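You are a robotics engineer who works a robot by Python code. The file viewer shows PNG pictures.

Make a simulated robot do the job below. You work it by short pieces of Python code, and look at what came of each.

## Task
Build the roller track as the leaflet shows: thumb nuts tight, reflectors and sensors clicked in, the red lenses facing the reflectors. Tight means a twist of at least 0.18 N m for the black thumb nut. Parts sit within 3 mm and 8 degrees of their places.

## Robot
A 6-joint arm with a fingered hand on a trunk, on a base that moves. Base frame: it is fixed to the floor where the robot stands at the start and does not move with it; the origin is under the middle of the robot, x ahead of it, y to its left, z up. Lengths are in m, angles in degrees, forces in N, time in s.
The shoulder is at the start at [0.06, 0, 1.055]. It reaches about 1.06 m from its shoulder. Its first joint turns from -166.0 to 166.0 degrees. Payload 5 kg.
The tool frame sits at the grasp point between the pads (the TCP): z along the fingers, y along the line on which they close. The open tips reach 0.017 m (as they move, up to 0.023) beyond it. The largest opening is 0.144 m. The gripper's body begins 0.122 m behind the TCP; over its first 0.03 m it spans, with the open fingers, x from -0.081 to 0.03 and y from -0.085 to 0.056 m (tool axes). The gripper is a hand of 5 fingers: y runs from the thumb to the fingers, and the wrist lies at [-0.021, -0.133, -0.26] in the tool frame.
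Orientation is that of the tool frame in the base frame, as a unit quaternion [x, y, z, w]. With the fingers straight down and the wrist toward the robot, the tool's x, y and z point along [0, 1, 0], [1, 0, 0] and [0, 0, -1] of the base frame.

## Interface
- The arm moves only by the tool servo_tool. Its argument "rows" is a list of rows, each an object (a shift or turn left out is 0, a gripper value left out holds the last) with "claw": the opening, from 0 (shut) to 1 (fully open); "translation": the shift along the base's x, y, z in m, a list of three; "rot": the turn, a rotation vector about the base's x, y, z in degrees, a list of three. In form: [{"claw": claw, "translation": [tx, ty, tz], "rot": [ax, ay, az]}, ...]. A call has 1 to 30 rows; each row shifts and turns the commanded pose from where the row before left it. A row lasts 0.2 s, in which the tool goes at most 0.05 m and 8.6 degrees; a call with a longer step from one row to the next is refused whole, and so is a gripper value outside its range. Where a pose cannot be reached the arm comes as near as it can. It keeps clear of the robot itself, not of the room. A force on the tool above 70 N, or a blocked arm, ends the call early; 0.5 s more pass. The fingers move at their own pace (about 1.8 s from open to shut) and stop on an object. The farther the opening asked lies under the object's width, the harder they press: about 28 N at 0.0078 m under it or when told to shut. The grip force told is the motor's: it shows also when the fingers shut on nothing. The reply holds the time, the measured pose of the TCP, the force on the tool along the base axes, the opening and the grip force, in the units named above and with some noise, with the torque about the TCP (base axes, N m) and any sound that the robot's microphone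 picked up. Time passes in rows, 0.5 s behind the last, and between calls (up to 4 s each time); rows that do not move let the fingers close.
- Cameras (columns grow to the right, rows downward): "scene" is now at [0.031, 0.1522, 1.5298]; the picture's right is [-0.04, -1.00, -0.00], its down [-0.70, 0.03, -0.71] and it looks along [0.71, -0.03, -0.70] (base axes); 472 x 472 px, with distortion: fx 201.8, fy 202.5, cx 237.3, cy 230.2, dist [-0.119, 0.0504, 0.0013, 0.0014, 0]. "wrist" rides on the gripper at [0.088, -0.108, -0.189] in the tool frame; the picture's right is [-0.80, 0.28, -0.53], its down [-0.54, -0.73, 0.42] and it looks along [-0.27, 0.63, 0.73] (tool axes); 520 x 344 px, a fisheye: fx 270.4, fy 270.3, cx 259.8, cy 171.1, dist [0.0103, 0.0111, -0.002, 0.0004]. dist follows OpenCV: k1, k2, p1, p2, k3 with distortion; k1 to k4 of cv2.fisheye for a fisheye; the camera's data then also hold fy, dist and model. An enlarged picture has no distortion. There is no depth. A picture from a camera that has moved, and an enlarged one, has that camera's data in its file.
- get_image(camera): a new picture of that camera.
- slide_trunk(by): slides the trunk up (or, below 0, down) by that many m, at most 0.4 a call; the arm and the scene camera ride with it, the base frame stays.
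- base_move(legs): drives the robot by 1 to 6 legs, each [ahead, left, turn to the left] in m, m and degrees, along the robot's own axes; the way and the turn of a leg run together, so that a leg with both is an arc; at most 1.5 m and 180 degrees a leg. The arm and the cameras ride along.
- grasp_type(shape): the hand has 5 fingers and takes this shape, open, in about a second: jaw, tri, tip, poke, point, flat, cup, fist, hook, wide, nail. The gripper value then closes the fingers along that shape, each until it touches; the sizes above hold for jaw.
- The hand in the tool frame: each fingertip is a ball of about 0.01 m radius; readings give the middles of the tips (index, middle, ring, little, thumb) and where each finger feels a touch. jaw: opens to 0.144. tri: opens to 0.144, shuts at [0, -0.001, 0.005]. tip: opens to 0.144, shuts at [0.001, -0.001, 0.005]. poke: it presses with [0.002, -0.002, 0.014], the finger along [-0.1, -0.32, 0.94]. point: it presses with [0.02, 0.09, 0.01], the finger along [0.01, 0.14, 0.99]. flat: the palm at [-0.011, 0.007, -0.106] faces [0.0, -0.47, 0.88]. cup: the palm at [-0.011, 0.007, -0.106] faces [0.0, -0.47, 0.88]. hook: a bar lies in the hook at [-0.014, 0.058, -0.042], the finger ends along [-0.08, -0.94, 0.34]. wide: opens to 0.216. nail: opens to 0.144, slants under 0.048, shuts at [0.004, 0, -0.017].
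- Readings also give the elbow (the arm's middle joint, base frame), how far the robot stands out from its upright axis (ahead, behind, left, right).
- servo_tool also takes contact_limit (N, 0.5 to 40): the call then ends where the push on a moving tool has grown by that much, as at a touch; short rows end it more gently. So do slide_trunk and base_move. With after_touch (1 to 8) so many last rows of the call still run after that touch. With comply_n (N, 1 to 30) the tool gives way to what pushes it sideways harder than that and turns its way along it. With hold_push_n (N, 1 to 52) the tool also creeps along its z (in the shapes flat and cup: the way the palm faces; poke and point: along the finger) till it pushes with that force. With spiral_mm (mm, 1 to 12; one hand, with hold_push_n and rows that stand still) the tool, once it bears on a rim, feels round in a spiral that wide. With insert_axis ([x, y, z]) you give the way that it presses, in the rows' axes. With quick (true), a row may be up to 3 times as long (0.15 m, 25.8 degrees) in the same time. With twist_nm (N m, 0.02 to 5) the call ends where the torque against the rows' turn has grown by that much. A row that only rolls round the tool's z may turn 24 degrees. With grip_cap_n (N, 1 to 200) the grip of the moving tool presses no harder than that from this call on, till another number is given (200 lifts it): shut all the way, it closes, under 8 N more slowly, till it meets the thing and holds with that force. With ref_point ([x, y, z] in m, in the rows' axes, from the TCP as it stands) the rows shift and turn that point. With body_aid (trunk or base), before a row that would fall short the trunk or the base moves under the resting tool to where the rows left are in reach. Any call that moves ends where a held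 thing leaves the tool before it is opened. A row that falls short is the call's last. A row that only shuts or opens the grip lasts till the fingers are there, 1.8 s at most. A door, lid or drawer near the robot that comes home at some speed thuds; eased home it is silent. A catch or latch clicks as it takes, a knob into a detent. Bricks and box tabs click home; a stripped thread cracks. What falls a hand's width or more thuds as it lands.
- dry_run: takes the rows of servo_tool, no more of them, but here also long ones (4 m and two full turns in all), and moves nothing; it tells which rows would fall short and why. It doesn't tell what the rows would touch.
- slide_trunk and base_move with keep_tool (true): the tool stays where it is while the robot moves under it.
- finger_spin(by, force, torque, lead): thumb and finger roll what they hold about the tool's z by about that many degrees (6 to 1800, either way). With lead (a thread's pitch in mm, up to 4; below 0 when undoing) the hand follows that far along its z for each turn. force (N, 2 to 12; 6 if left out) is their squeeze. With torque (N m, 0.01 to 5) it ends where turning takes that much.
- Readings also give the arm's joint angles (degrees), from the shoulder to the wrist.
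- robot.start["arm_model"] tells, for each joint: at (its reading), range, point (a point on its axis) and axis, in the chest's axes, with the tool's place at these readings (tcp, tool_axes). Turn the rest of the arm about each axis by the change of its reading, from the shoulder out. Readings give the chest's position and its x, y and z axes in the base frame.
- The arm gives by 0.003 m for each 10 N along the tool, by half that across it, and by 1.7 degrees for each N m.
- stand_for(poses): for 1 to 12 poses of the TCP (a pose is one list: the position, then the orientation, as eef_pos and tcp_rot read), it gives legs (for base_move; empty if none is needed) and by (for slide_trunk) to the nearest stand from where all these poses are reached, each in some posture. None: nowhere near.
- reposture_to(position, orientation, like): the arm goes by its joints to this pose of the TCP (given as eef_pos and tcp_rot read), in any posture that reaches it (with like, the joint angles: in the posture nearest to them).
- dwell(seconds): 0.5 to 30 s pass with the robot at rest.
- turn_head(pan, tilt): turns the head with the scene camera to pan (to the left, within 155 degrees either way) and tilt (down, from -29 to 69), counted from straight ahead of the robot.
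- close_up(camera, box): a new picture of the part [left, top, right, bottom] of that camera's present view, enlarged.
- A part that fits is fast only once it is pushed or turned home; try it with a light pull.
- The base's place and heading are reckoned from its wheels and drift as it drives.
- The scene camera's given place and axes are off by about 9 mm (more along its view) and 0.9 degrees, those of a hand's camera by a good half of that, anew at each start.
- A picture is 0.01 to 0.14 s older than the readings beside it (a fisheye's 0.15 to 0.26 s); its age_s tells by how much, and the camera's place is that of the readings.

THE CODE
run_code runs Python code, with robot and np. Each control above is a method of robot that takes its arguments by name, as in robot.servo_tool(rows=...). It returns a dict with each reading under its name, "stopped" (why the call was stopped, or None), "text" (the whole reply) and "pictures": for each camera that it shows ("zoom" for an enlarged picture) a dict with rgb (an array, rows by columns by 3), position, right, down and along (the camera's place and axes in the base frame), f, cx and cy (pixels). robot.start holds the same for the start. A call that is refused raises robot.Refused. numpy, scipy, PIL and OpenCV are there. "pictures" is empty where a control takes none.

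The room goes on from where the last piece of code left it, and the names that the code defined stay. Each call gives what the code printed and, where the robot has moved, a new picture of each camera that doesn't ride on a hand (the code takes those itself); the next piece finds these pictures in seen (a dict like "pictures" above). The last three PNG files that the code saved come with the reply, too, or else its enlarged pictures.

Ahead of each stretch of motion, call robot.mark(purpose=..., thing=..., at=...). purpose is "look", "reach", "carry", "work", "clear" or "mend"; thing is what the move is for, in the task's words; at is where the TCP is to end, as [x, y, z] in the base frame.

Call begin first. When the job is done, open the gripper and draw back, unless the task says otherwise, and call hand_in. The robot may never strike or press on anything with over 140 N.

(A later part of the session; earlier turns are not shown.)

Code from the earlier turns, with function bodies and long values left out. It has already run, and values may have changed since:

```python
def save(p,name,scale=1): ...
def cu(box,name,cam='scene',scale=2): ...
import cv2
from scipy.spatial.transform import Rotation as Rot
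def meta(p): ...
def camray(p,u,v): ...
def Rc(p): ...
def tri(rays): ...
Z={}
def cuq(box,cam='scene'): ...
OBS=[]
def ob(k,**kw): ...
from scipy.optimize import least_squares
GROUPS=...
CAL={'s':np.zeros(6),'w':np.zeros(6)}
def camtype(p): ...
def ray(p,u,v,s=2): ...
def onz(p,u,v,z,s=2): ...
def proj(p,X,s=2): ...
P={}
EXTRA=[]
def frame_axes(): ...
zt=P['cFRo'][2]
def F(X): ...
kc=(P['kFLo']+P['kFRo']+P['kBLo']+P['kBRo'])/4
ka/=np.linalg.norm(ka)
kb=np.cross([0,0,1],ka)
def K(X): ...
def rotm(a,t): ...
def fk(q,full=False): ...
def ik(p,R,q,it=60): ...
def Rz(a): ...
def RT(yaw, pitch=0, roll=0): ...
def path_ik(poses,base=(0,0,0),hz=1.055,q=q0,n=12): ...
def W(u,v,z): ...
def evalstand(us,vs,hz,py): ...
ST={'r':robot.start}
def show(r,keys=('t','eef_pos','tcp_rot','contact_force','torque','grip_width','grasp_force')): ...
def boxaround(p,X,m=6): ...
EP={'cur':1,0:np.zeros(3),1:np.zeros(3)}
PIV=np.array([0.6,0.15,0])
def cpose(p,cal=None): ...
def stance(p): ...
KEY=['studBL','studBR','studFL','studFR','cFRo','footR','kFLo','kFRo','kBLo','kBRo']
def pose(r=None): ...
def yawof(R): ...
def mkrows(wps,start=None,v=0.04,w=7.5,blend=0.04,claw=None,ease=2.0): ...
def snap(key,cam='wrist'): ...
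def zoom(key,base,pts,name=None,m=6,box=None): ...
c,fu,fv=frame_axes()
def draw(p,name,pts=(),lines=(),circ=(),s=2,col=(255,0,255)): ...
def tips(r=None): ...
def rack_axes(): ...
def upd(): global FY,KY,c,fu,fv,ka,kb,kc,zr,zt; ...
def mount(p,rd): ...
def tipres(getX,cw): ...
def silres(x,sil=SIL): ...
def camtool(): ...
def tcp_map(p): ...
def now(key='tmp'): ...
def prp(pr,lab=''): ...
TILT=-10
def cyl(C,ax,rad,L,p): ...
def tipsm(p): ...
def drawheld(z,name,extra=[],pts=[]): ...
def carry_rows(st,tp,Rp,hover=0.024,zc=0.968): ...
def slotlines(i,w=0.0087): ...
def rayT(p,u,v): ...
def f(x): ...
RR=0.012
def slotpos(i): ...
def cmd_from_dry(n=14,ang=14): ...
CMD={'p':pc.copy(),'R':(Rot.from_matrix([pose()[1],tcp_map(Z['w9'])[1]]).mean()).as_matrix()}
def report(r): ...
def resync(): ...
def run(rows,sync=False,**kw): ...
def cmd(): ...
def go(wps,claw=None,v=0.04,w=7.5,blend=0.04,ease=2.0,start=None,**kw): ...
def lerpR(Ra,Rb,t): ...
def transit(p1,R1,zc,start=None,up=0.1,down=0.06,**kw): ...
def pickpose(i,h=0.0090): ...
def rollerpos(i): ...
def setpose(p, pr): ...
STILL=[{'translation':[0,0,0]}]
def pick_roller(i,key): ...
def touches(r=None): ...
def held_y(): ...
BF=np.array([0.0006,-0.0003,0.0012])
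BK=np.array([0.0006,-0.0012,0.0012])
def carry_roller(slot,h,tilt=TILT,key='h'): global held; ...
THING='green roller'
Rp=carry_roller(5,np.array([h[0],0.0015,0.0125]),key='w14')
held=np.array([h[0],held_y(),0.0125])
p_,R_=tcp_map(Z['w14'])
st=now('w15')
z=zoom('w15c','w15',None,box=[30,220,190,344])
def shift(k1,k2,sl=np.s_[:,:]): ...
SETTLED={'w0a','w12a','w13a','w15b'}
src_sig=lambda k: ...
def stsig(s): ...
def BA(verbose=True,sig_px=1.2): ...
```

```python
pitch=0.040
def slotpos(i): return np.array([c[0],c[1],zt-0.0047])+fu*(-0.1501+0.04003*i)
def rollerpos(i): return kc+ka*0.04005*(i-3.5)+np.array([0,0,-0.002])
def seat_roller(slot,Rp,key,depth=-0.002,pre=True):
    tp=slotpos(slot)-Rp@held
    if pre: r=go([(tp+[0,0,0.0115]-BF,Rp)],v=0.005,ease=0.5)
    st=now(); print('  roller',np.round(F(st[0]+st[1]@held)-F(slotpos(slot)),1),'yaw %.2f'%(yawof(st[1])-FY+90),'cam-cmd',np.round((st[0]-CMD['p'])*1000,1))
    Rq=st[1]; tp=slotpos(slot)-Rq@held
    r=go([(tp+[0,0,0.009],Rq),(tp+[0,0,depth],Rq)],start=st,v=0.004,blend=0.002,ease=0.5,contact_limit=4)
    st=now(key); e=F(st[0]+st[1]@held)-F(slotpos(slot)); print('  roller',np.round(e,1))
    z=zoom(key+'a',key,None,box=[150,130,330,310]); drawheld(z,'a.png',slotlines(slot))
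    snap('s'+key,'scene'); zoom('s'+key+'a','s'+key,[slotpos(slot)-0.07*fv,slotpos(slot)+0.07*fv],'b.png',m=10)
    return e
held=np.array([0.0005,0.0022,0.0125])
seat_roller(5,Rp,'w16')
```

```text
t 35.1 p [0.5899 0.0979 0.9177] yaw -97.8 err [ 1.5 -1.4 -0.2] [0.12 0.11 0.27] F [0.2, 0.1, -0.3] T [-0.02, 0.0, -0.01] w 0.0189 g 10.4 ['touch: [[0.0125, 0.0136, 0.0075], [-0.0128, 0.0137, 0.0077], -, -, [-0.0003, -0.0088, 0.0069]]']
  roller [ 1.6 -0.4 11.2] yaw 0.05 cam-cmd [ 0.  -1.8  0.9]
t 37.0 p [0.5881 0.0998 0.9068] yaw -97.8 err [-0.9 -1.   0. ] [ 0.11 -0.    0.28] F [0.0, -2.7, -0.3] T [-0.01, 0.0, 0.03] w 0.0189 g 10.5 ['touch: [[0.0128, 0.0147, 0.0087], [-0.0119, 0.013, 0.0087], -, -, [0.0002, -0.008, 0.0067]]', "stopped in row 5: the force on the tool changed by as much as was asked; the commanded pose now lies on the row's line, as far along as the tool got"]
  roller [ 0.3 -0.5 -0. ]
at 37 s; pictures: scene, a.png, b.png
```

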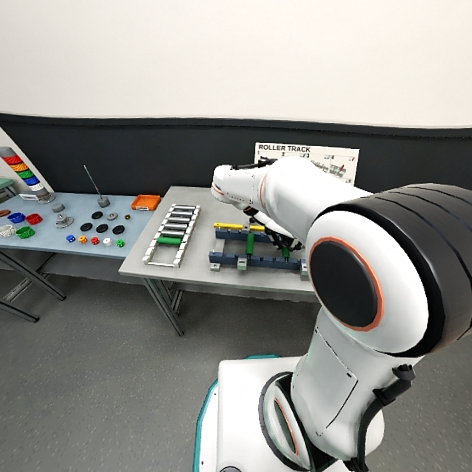

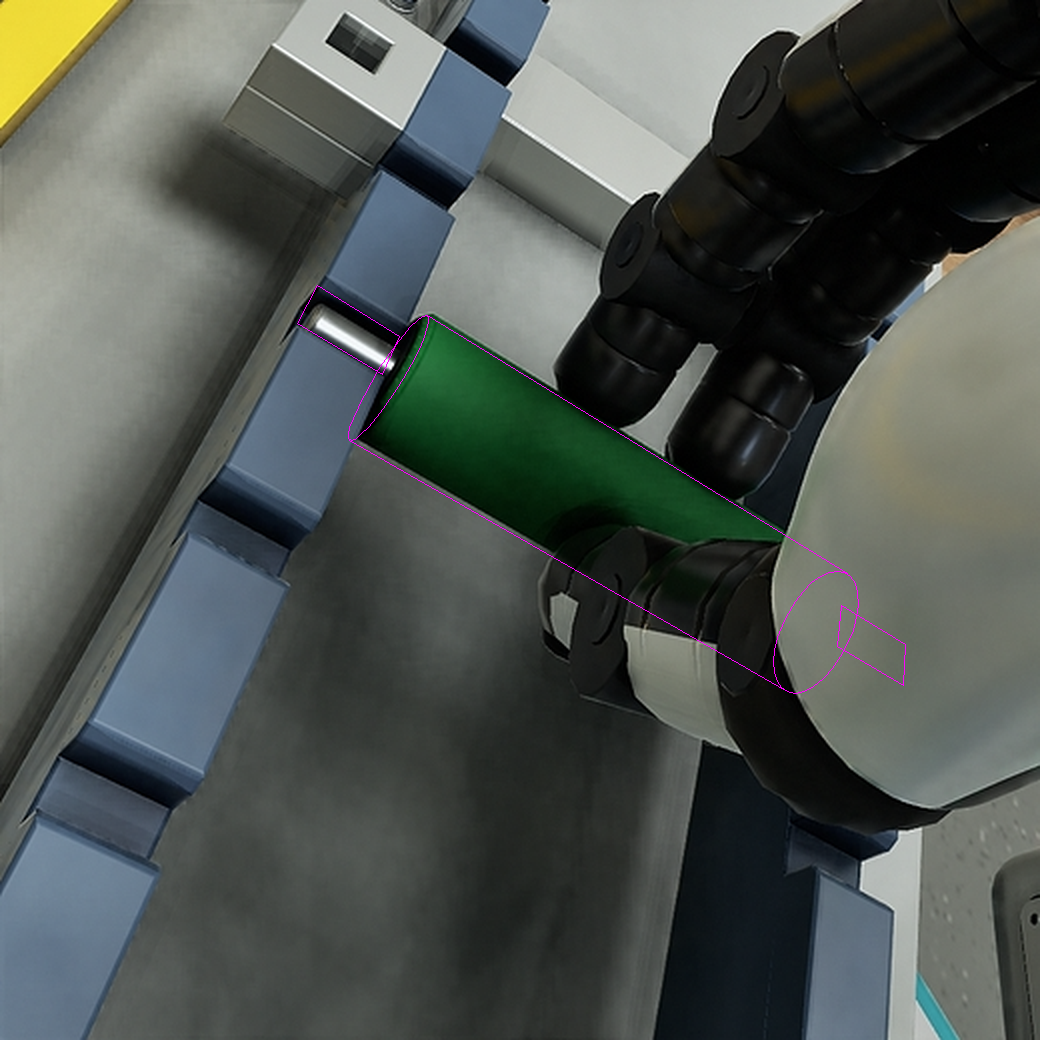

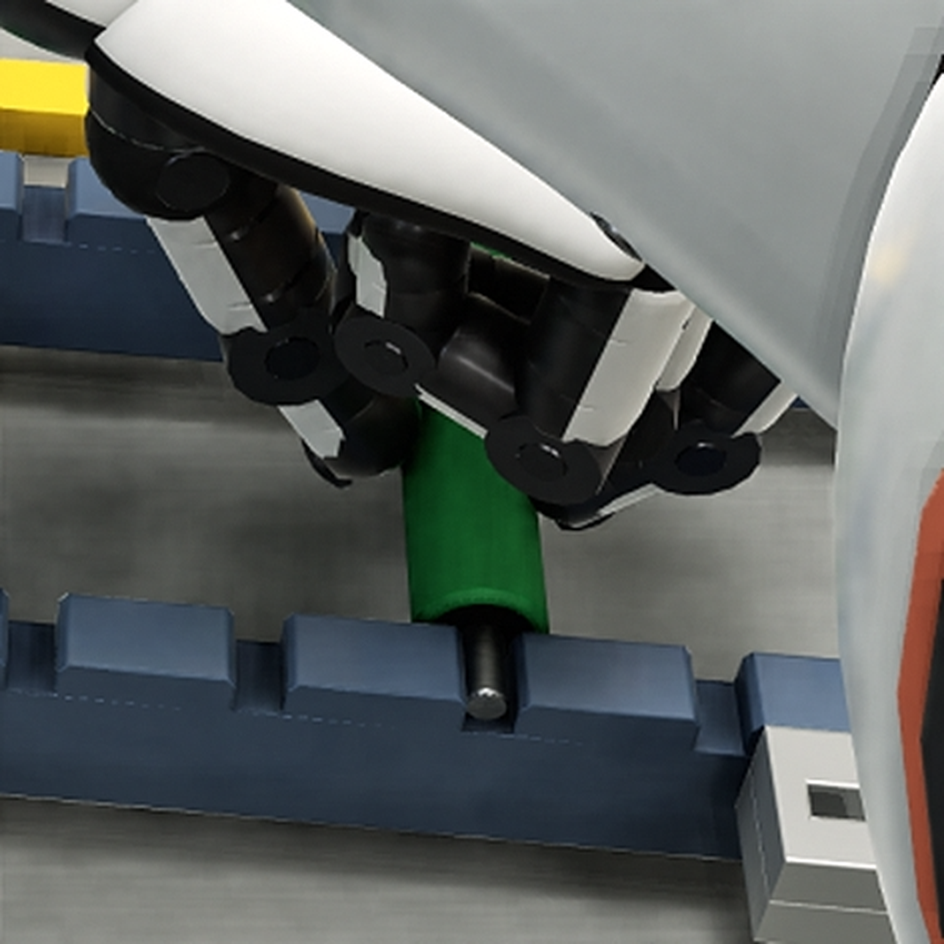

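```python
def mkrows2(wps,start=None,v=0.042,w=7.8,blend=0.04,claw=None,v0=0.012,k0=0.6,v1=0.003,k1=0.33):
    p0,R0=start or cmd()
    ps=[p0]+[np.array(p,float) for p,R in wps]; Rs=[R0]
    for p,R in wps: Rs.append(Rs[-1] if R is None else R)
    N=np.array([np.r_[p,Rot.from_matrix(R@R0.T).as_rotvec()] for p,R in zip(ps,Rs)])
    pts=[N[0]]
    for i in range(1,len(N)-1):
        l0=np.linalg.norm(N[i,:3]-N[i-1,:3]);l1=np.linalg.norm(N[i+1,:3]-N[i,:3]); b=blend[i-1] if np.ndim(blend) else blend
        a=N[i]+(N[i-1]-N[i])*min(0.5,b/max(l0,1e-6)); cc=N[i]+(N[i+1]-N[i])*min(0.5,b/max(l1,1e-6))
        for t in np.linspace(0,1,15): pts.append((1-t)**2*a+2*t*(1-t)*N[i]+t*t*cc)
    pts.append(N[-1]); pts=np.array(pts); d=np.diff(pts,axis=0)
    cost=np.maximum(np.linalg.norm(d[:,:3],axis=1),np.degrees(np.linalg.norm(d[:,3:],axis=1))/w*v)+1e-9
    S=np.r_[0,np.cumsum(cost)]; g=np.linspace(0,S[-1],2000); sp=np.minimum(v,np.minimum(v0+k0*g,v1+k1*(S[-1]-g)))
    T=np.r_[0,np.cumsum(np.diff(g)/sp[1:])]; n=max(1,int(np.ceil(T[-1]))); ss=np.interp(np.linspace(0,T[-1],n+1),T,g)
    Q=np.array([np.interp(ss,S,pts[:,j]) for j in range(6)]).T; rows=[]
    for i in range(n):
        dR=Rot.from_rotvec(Q[i+1,3:])*Rot.from_rotvec(Q[i,3:]).inv()
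        rows.append({'translation':[float(x) for x in Q[i+1,:3]-Q[i,:3]],'rot':[float(x) for x in np.degrees(dR.as_rotvec())]})
    if claw is not None: rows[0]['claw']=float(claw)
    return rows
def fl(X): return [float(x) for x in X]
def release(claw=0.165):
    robot.mark(purpose='clear',thing=THING,at=fl(CMD['p']+[0,0,0.03])); return run([{'claw':claw}])
def reach_roller(i,claw=None):
    pp,R=pickpose(i); robot.mark(purpose='reach',thing=THING,at=fl(pp))
    p0,R0=cmd(); hov=pp+[0,0,0.010]-BK; d=(hov-p0)*[1,1,0]
    a=p0+0.1*d; a[2]=0.958; b=hov-0.15*d; b[2]=0.95
    rows=mkrows2([(p0+[0,0,0.025],R0),(a,lerpR(R0,R,0.1)),(b,R),(hov+[0,0,0.03],R),(hov,R)],blend=[0.012,0.04,0.04,0.02])
    if claw: rows[3]['claw']=claw
    r=run(rows); st=now(); print('  cam-cmd',np.round((st[0]-CMD['p'])*1000,1),'rel',np.round(K(st[0])-K(pp),1),len(rows))
def pick_roller(i,key):
    pp,R=pickpose(i); st=now(); R=st[1]
    r=go([(pp+[0,0,0.006],R),(pp+[0,0,-0.0005],R)],start=st,v=0.005,blend=0.002,ease=0.3,contact_limit=3)
    st=now(); print('  tips',[np.round(K(t)-K(rollerpos(i)),1) for t in tipsm(Z['tmp'])[[0,1,4]]], 'tcp err',np.round(K(st[0])-K(pp),1))
    r=run([{'claw':0.0}],grip_cap_n=10)
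    st=now(key); h=st[1].T@(rollerpos(i)-st[0]); print('  in tool',h,st[1].T@kb,'y by touch',held_y())
    return st,h
def carry_roller(slot,h,tilt=TILT,key='h',hover=0.012):
    Rp=RT(FY-90,tilt); tp=slotpos(slot)-Rp@h
    robot.mark(purpose='carry',thing=THING,at=fl(tp))
    p0,R0=cmd(); hov=tp+[0,0,hover]-BF; d=(hov-p0)*[1,1,0]; zc=0.966
    a=p0+0.12*d; a[2]=zc; b=hov-0.1*d; b[2]=zc
    rows=mkrows2([(p0+[0,0,0.03],R0),(a,lerpR(R0,Rp,0.12)),(b,Rp),(hov+[0,0,0.025],Rp),(hov,Rp)],blend=[0.015,0.04,0.03,0.015],v0=0.006,k0=0.5)
    r=run(rows)
    st=now(key); print('  cam-cmd',np.round((st[0]-CMD['p'])*1000,1),'held y',held_y(),len(rows))
    return Rp
release(); reach_roller(2); st,h=pick_roller(2,'w17')
held=np.array([h[0],held_y(),h[2]+0.0012])
z=zoom('w17a','w17',None,box=[170,130,350,310]); drawheld(z,'a.png')
```

```text
t 37.7 p [0.5885 0.0997 0.9066] yaw -97.8 err [-0.5 -1.1 -0.2] [0.12 0.11 0.27] F [-0.2, -0.8, 0.6] T [-0.03, 0.01, 0.0] w 0.0219 g 0.0 ['mean force: [-0.04, -0.53, 1.38]', 'touch: [-, -, -, -, [-0.0005, -0.008, 0.0068]]']
t 42.3 p [0.6612 0.5102 0.8826] yaw -8.0 err [ 2.2 -0.  -0.8] [0.14 0.15 0.03] F [-0.2, 0.6, 0.3] T [0.03, 0.03, -0.03] w 0.0247 g 0.1 []
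  cam-cmd [ 2.7 -0.5  0.4] rel [2.  1.  9.2] 21
t 43.4 p [0.6581 0.5087 0.876 ] yaw -8.0 err [ 1.1 -0.8  2.3] [0.05 0.08 0.02] F [0.1, -0.8, 1.1] T [-0.02, -0.01, -0.04] w 0.0248 g 0.0 ['touch: [[0.0132, 0.0125, 0.0078], [-0.0131, 0.0127, 0.0075], -, -, -]']
  tips [array([19. , 13.3,  9.8]), array([ 18.9, -12.1,   9.5]), array([-25.9,   0.6,   2.4])] tcp err [-1.1  0.6  0.5]
t 45.0 p [0.6577 0.5086 0.8756] yaw -8.0 err [ 0.7 -0.9  1.9] [-0.02  0.16  0.02] F [-0.6, 0.2, 0.9] T [-0.01, 0.0, -0.03] w 0.0193 g 10.0 ['mean force: [0.63, -0.1, 0.9]', 'touch: [[0.0123, 0.0139, 0.008], [-0.0121, 0.014, 0.0087], -, -, [-0.0001, -0.0082, 0.0067]]']
  in tool [-0.0004  0.0022  0.0109] [ 1.     -0.0006  0.0014] y by touch 0.002875
at 45 s; pictures: scene, a.png
```

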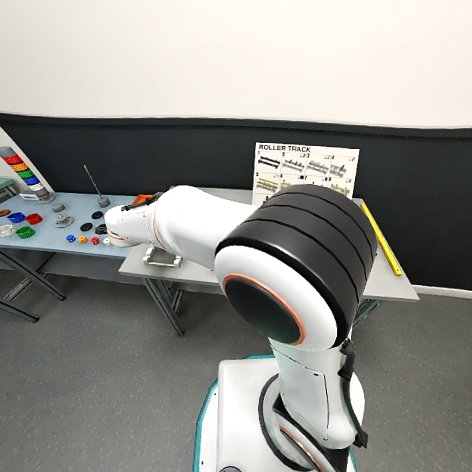

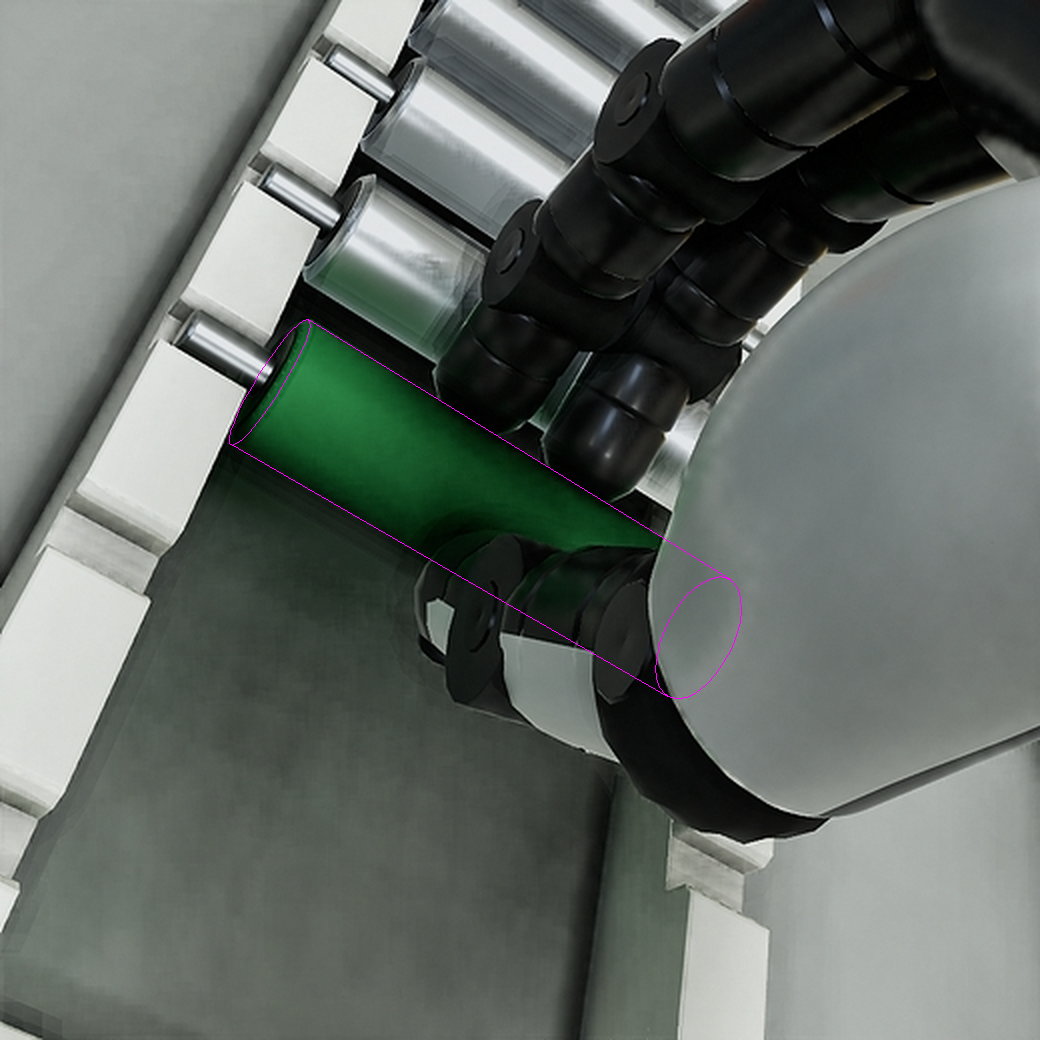

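```python
held=np.array([-0.0002,0.0024,0.0122])
Rp=carry_roller(7,held,key='w18')
assert abs(held_y()-held[1])<0.0012 and ST['r']['grasp_force']>8
seat_roller(7,Rp,'w19',pre=False)
```

```text
t 50.5 p [0.5767 0.0182 0.9174] yaw -97.8 err [-1.2 -1.9 -0.6] [-0.12  0.01  0.21] F [0.5, -0.2, -0.2] T [0.0, -0.02, 0.02] w 0.0181 g 9.9 ['touch: [[0.0126, 0.014, 0.0096], [-0.0119, 0.0137, 0.0087], -, -, [0.0001, -0.0083, 0.0079]]']
  cam-cmd [-0.1 -2.2 -0.8] held y 0.0027750000000000006 22
  roller [ 2.  -0.4 10. ] yaw 0.03 cam-cmd [-0.1 -2.2 -0.8]
t 52.1 p [0.5785 0.021  0.9073] yaw -97.8 err [-0.6 -0.4 -0. ] [-0.12  0.01  0.21] F [-0.3, -2.4, 0.6] T [-0.04, 0.0, 0.0] w 0.0172 g 4.8 ['touch: [[0.0137, 0.0137, 0.0095], [-0.0115, 0.0142, 0.01], -, -, [-0.0002, -0.0074, 0.0078]]', "stopped in row 4: the force on the tool changed by as much as was asked; the commanded pose now lies on the row's line, as far along as the tool got"]
  roller [-0.8  0.6  0.9]
at 52 s; pictures: scene, a.png, b.png
```

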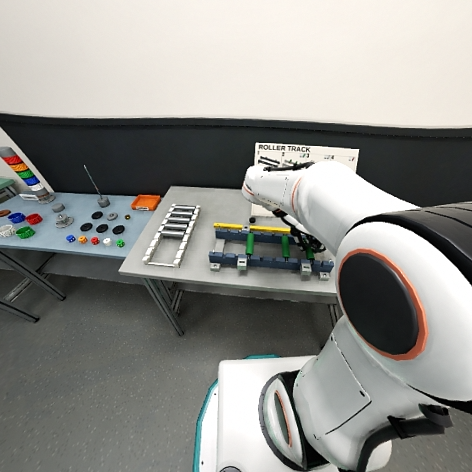

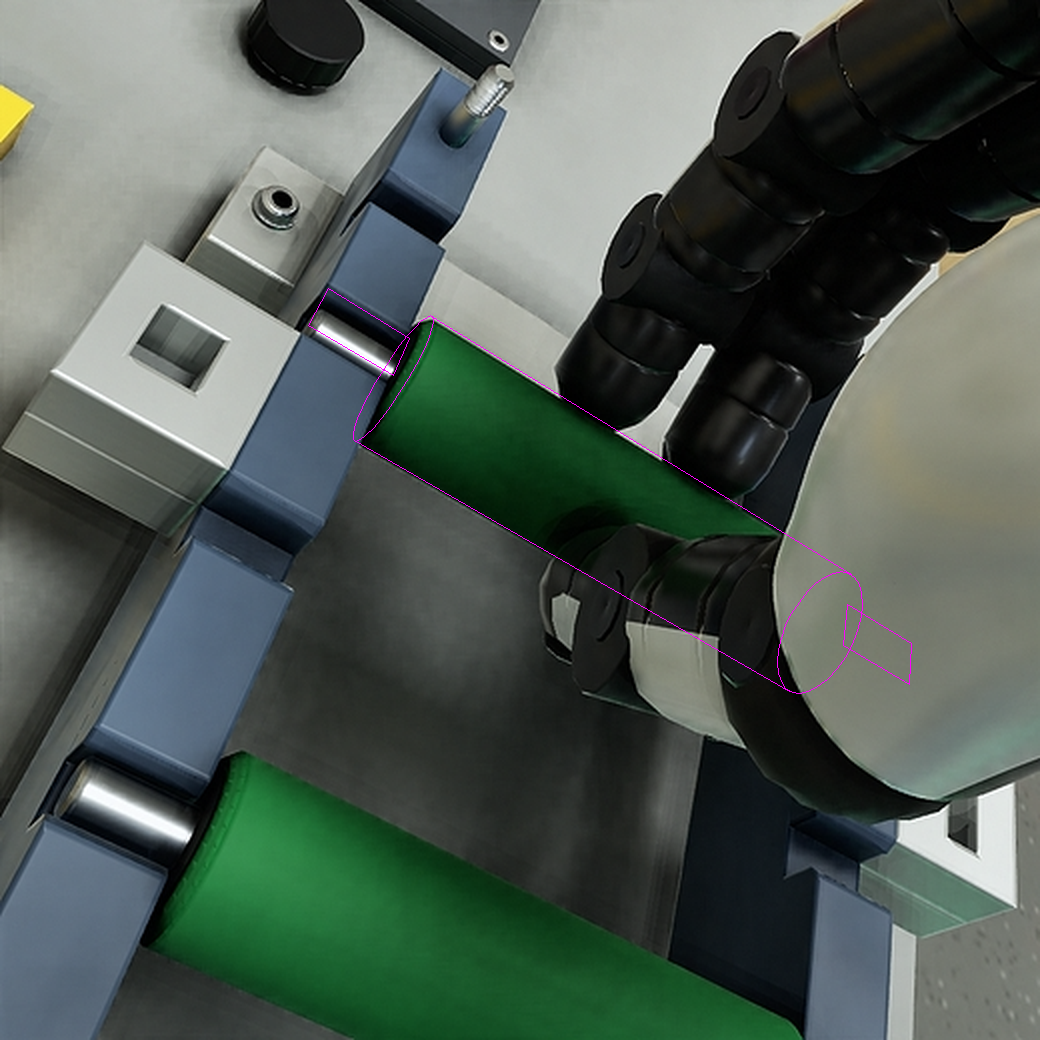

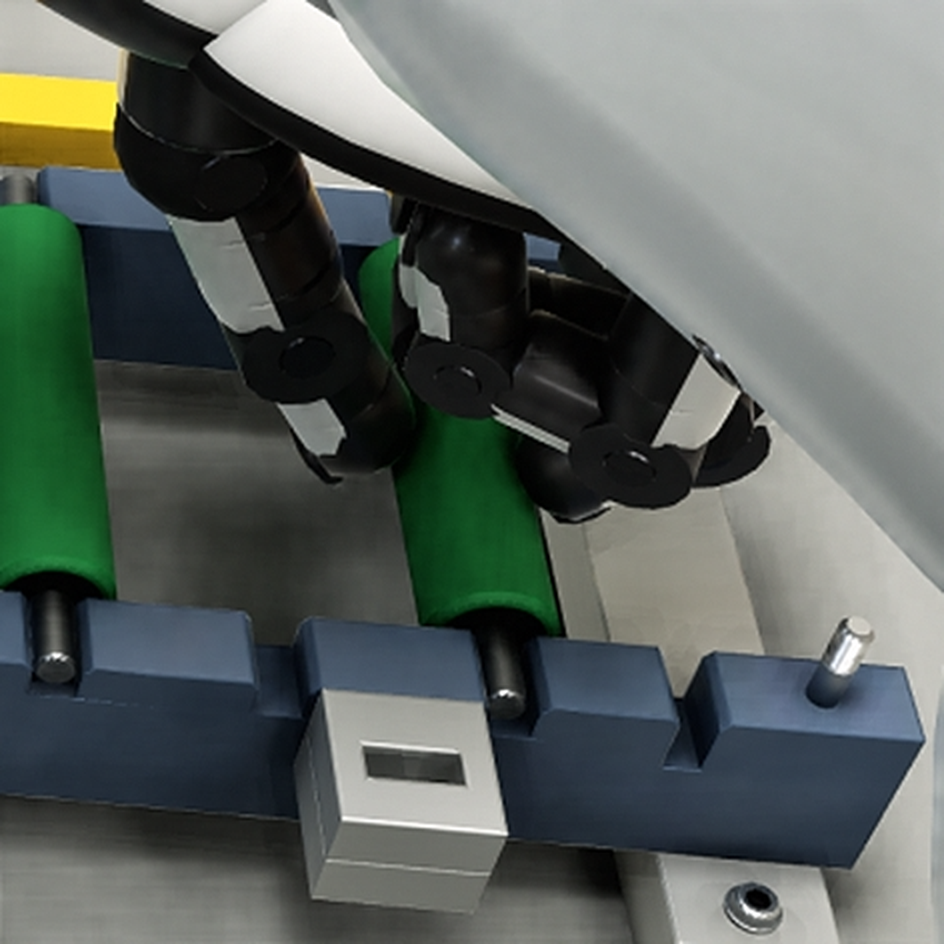

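```python
def release(claw=0.165):
    robot.mark(purpose='clear',thing=THING,at=fl(CMD['p']+[0,0,0.03])); return run([{'claw':claw},{'claw':claw}])
BK=np.array([0.0014,-0.0008,0.0012]); BF=np.array([0.0,-0.0012,0.0])
def pick_roller(i,key):
    pp,R=pickpose(i); st=now(); R=st[1]; pp=pp+0.3*(st[0]-pp)*[1,1,0]
    r=go([(pp+[0,0,0.006],R),(pp+[0,0,-0.001],R)],start=st,v=0.005,blend=0.002,ease=0.3,contact_limit=3)
    st=now(); print('  tips',[np.round(K(t)-K(rollerpos(i)),1) for t in tipsm(Z['tmp'])[[0,1,4]]], 'tcp err',np.round(K(st[0])-K(pickpose(i)[0]),1))
    r=run([{'claw':0.0}],grip_cap_n=10)
    st=now(key); h=st[1].T@(rollerpos(i)-st[0]); print('  in tool',h,st[1].T@kb,'y by touch',held_y())
    return st,h
def seat_roller(slot,Rp,key,depth=-0.002,lim=4):
    st=now(); print('  roller',np.round(F(st[0]+st[1]@held)-F(slotpos(slot)),1),'yaw %.2f'%(yawof(st[1])-FY+90))
    Rq=st[1]; tp=slotpos(slot)-Rq@held; tp=tp+0.25*(st[0]-tp)*[1,1,0]
    r=go([(tp+[0,0,0.009],Rq),(tp+[0,0,depth],Rq)],start=st,v=0.004,blend=0.002,ease=0.5,contact_limit=lim)
    st=now(key); e=F(st[0]+st[1]@held)-F(slotpos(slot)); print('  roller',np.round(e,1))
    z=zoom(key+'a',key,None,box=[150,130,330,310]); drawheld(z,'a.png',slotlines(slot))
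    snap('s'+key,'scene'); zoom('s'+key+'a','s'+key,[slotpos(slot)-0.07*fv,slotpos(slot)+0.07*fv],'b.png',m=10)
    return e
release(); THING='steel roller'; reach_roller(3); st,h=pick_roller(3,'w20')
held=np.array([h[0],held_y(),h[2]+0.0012])
z=zoom('w20a','w20',None,box=[170,130,350,310]); drawheld(z,'a.png')
```

```text
t 53.6 p [0.578  0.0212 0.907 ] yaw -97.8 err [-1.1 -0.2 -0.3] [-0.12  0.01  0.21] F [0.4, -0.7, 1.4] T [-0.02, -0.01, 0.02] w 0.0236 g 0.1 ['mean force: [0.0, -0.81, 0.75]', 'touch: [[0.0125, 0.0134, 0.0091], [-0.0115, 0.0134, 0.0088], -, -, -]']
t 58.8 p [0.6989 0.505  0.8824] yaw -8.1 err [ 1.   0.7 -1. ] [-0.09  0.24 -0.08] F [-0.4, 0.6, 0.6] T [0.01, 0.01, 0.01] w 0.0236 g 0.0 []
  cam-cmd [1.7 1.1 0. ] rel [0.1 2.  8.8] 21
t 59.9 p [0.699  0.5041 0.8732] yaw -7.8 err [ 1.3  1.2 -0.4] [-0.12  0.09  0.17] F [-0.6, 0.9, 2.0] T [-0.01, -0.05, 0.04] w 0.0236 g 0.0 ['touch: [-, [-0.0121, 0.0308, 0.0075], -, -, -]']
  tips [array([19.5, 12.6,  7.2]), array([ 17.9, -11.8,   7.4]), array([-25. ,   0.6,   1.1])] tcp err [-0.4  0.  -1.2]
t 61.0 p [0.699  0.504  0.8728] yaw -7.9 err [ 1.3  1.1 -0.8] [-0.03  0.16  0.09] F [1.9, 0.1, 1.5] T [0.0, -0.02, -0.02] w 0.0184 g 9.4 ['mean force: [0.46, -0.05, 2.23]', 'touch: [[0.0121, 0.011, 0.0074], [-0.0123, 0.0117, 0.0071], -, -, [-0.0004, -0.01, 0.007]]']
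  in tool [0.0001 0.0015 0.0088] [ 1.     -0.0006  0.0005] y by touch 0.0006749999999999994
at 61 s; pictures: scene, a.png
```

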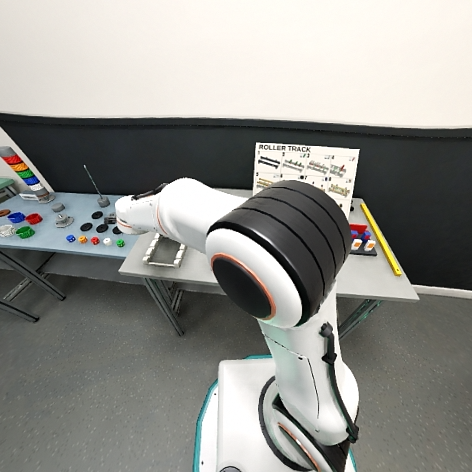

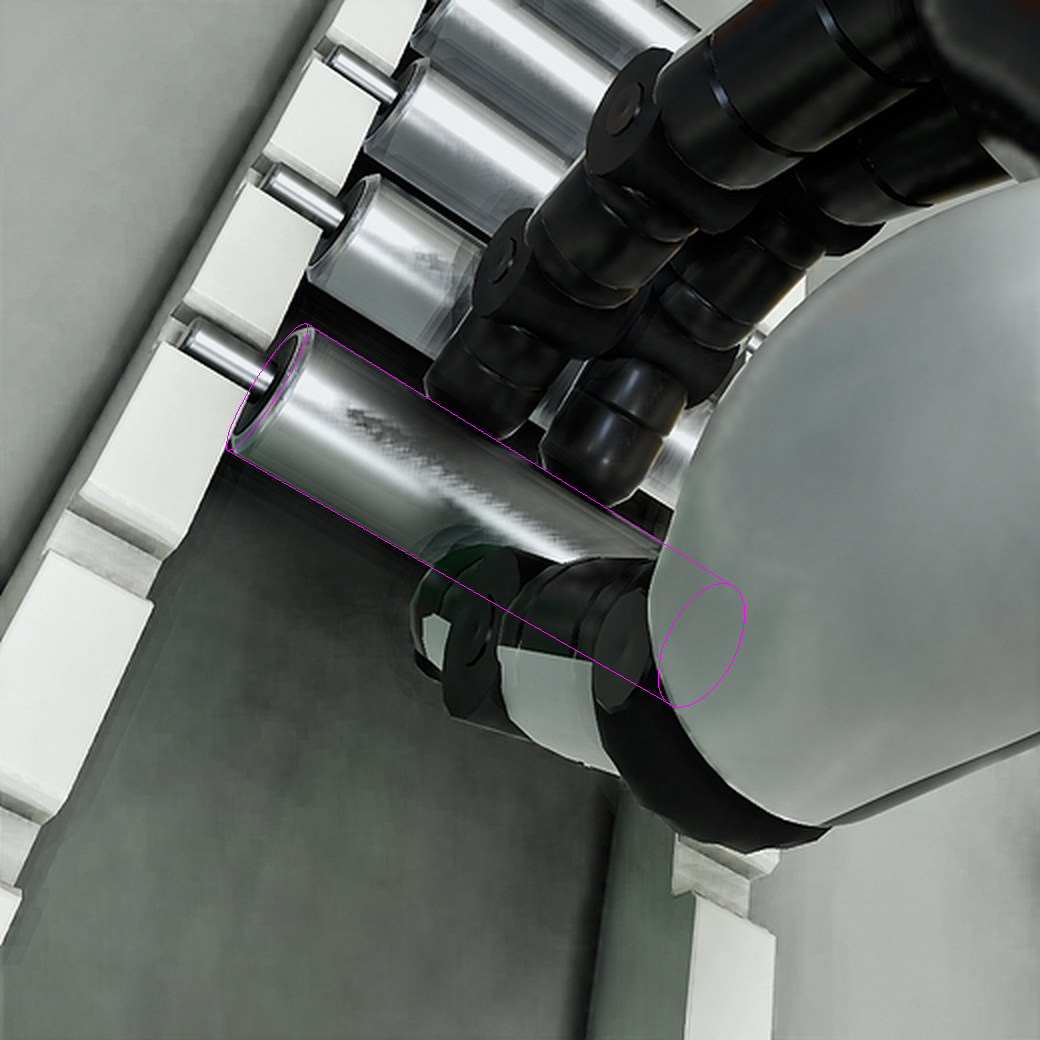

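```python
robot.mark(purpose='carry',thing=THING,at=fl(slotpos(1)+[0,0,0.011]))
r=go([(CMD['p']+[0,0,0.016],None)],v=0.008,ease=1)
st=now('w21'); z=zoom('w21a','w21',None,box=[170,130,350,310]); drawheld(z,'a.png'); print(held,held_y())
```

```text
t 62.3 p [0.698  0.5027 0.8897] yaw -7.9 err [ 0.3 -0.2  0.1] [-0.11  0.24  0.08] F [0.7, -0.3, -1.1] T [0.03, -0.01, 0.01] w 0.0189 g 10.1 ['touch: [[0.0121, 0.0115, 0.008], [-0.0134, 0.0113, 0.0072], -, -, [-0.0015, -0.0097, 0.0073]]']
[0.0001 0.0007 0.01  ] 0.0008500000000000001
at 62 s; pictures: scene, a.png
```

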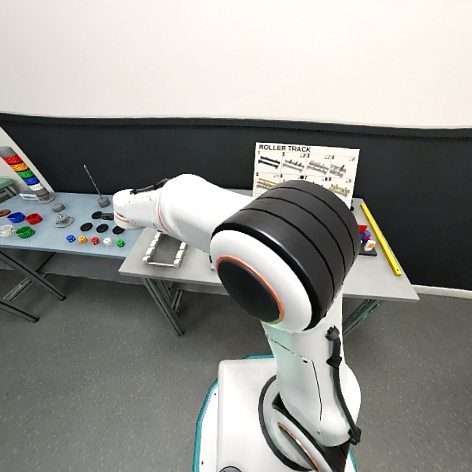

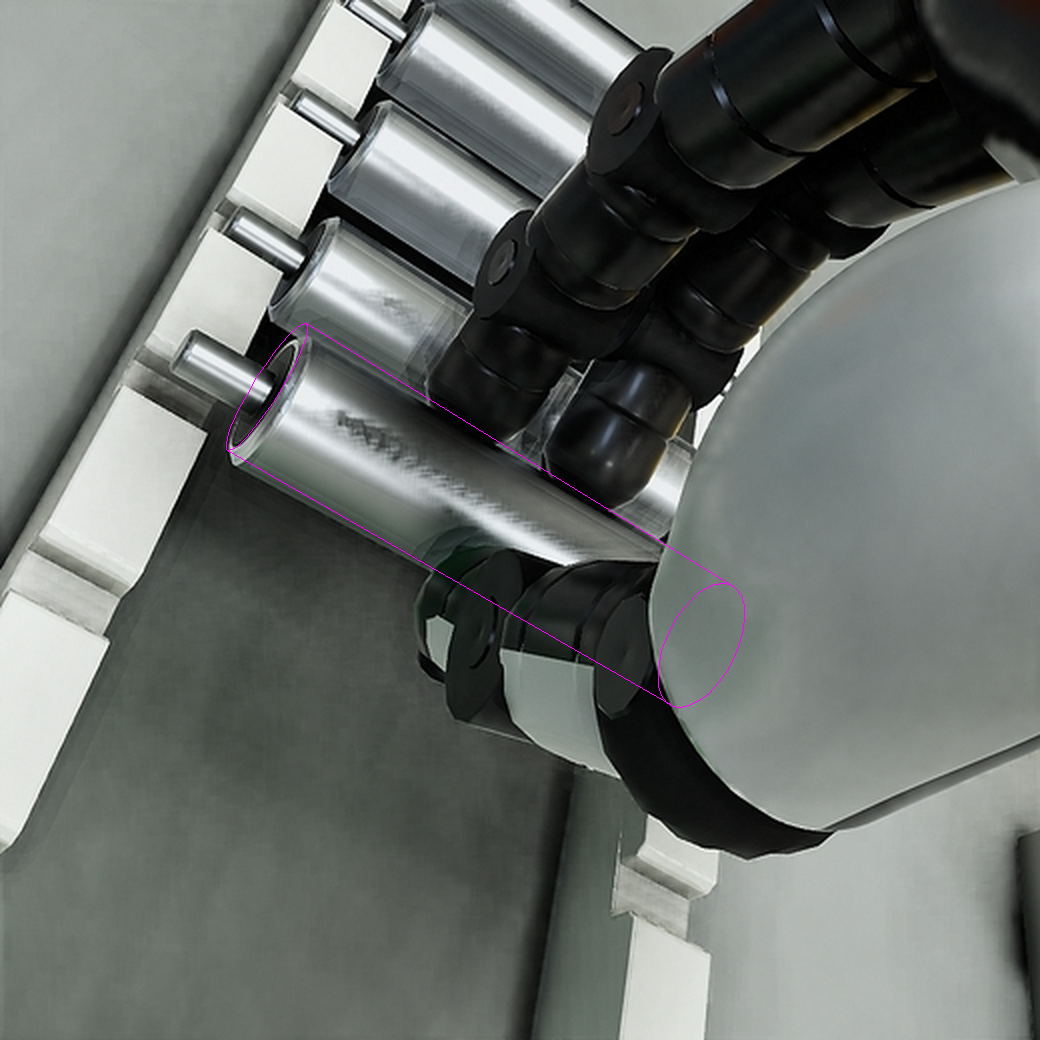

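```python
def carry_roller(slot,h,tilt=TILT,key='h',hover=0.012,lift=0.03):
    Rp=RT(FY-90,tilt); tp=slotpos(slot)-Rp@h
    robot.mark(purpose='carry',thing=THING,at=fl(tp))
    p0,R0=cmd(); hov=tp+[0,0,hover]-BF; d=(hov-p0)*[1,1,0]; zc=0.968
    a=p0+0.12*d; a[2]=zc; b=hov-0.1*d; b[2]=zc
    rows=mkrows2([(p0+[0,0,lift],R0),(a,lerpR(R0,Rp,0.12)),(b,Rp),(hov+[0,0,0.022],Rp),(hov,Rp)],blend=[0.015,0.04,0.03,0.015],v0=0.006,k0=0.5)
    r=run(rows+STILL)
    st=now(key); print('  cam-cmd',np.round((st[0]-CMD['p'])*1000,1),'held y',held_y(),len(rows))
    return Rp
def look_held(key,slot):
    z=zoom(key+'a',key,None,box=[175,165,295,285]); drawheld(z,'a.png',slotlines(slot))
    snap('s'+key,'scene'); z=zoom('s'+key+'a','s'+key,[slotpos(slot)-0.07*fv,slotpos(slot)+0.03*fv+[0,0,0.02]],m=6); p_,R_=tcp_map(Z[key])
    draw(z,'b.png',pts=[p_+R_@(held-[0.062,0,0]),'sockFL','sockFR'],lines=cyl(p_+R_@held,R_[:,0],RR,0.093,z)+slotlines(slot))
Rp=carry_roller(1,held,key='w22',hover=0.018,lift=0.015); look_held('w22',1)
```

```text
t 67.0 p [0.613  0.2581 0.9246] yaw -97.9 err [1.5 1.3 1.2] [ 0.11 -0.01  0.09] F [0.4, 0.2, -1.1] T [0.02, 0.03, 0.02] w 0.0189 g 9.9 ['touch: [[0.0118, 0.011, 0.0086], [-0.0128, 0.0125, 0.0065], -, -, [-0.0009, -0.0097, 0.0069]]']
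  cam-cmd [1.5 0.2 1.5] held y 0.0010249999999999999 21
at 67 s; pictures: scene, a.png, b.png
```

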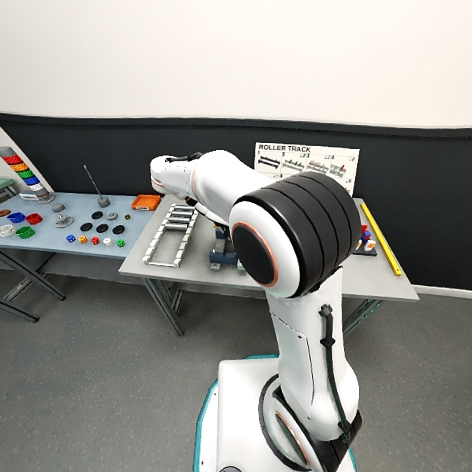

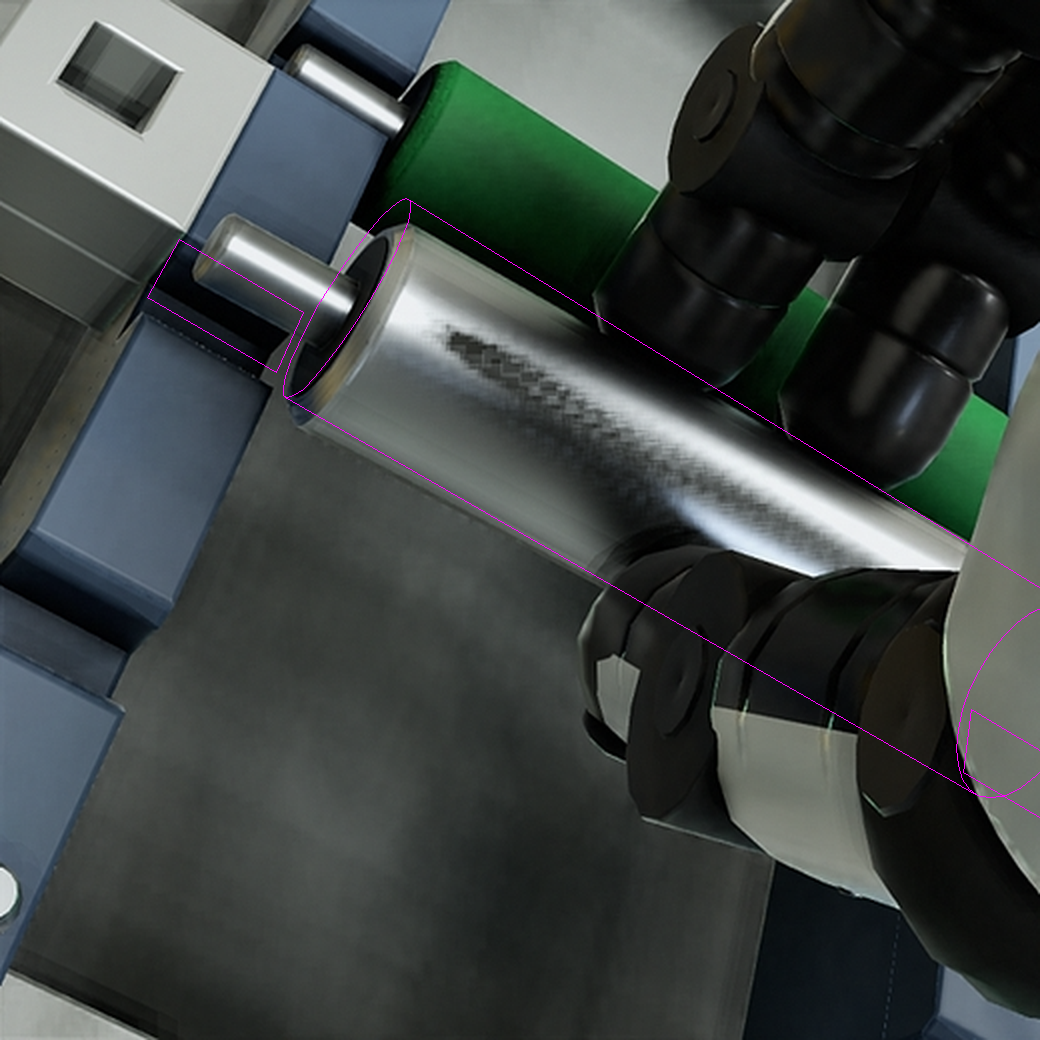

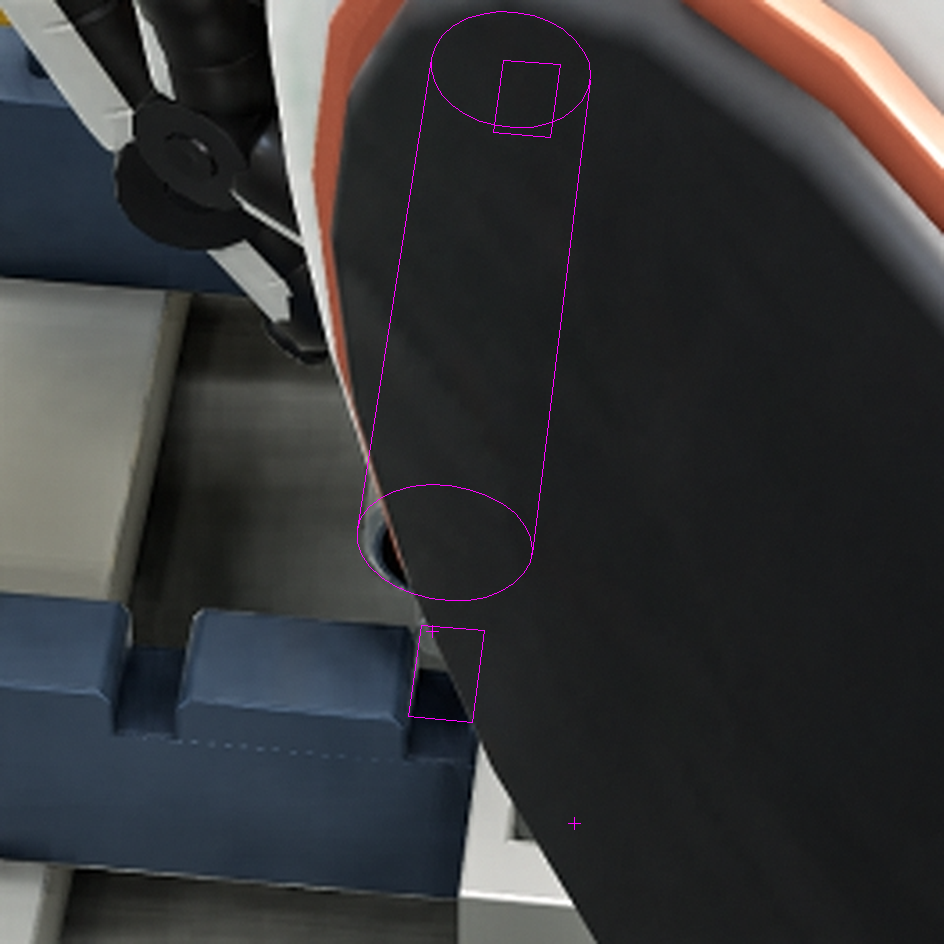

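```python
def alignR(R,a,target):
    a=R@(np.array(a)/np.linalg.norm(a)); n=np.cross(a,target); s=np.linalg.norm(n)
    return R if s<1e-9 else rotm(n,np.arcsin(s))@R
hax=np.array([1,-0.034,0.033])
def drawheld(z,name,extra=[],pts=[]):
    p_,R_=tcp_map(z); draw(z,name,pts=pts,lines=cyl(p_+R_@held,R_@hax/np.linalg.norm(hax),RR,0.093,z)+extra)
held=np.array([0.0001,0.0006,0.0105])
drawheld(Z['w22a'],'c.png')
def seat_roller(slot,Rp,key,depth=-0.002,lim=4,mid=0.009):
    st=now(); print('  roller',np.round(F(st[0]+st[1]@held)-F(slotpos(slot)),1),'yaw %.2f'%(yawof(st[1])-FY+90))
    Rq=alignR(st[1],hax,fv); tp=slotpos(slot)-Rq@held; tp=tp+0.25*(st[0]-tp)*[1,1,0]
    r=go([(tp+[0,0,mid],Rq),(tp+[0,0,depth],Rq)],start=st,v=0.004,w=1.5,blend=0.002,ease=0.5,contact_limit=lim)
    st=now(key); e=F(st[0]+st[1]@held)-F(slotpos(slot)); print('  roller',np.round(e,1))
    z=zoom(key+'a',key,None,box=[150,130,330,310]); drawheld(z,'a.png',slotlines(slot))
    snap('s'+key,'scene'); zoom('s'+key+'a','s'+key,[slotpos(slot)-0.07*fv,slotpos(slot)+0.07*fv],'b.png',m=10)
    return e
seat_roller(1,Rp,'w23',mid=0.011)
```

```text
roller [-1.6  1.3 19. ] yaw 0.19
t 68.9 p [0.6109 0.2563 0.9069] yaw -100.2 err [-0.   0.3  1.8] [ 0.16  0.19 -0.04] F [1.2, -0.7, 1.4] T [-0.02, 0.02, 0.0] w 0.0187 g 10.0 ['touch: [[0.0116, 0.0115, 0.0079], [-0.0133, 0.0118, 0.0062], -, -, [-0.001, -0.0095, 0.0067]]', "stopped in row 6: the force on the tool changed by as much as was asked; the commanded pose now lies on the row's line, as far along as the tool got"]
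  roller [ 0.4 -0.   0.4]
at 69 s; pictures: scene, c.png, a.png, b.png
```

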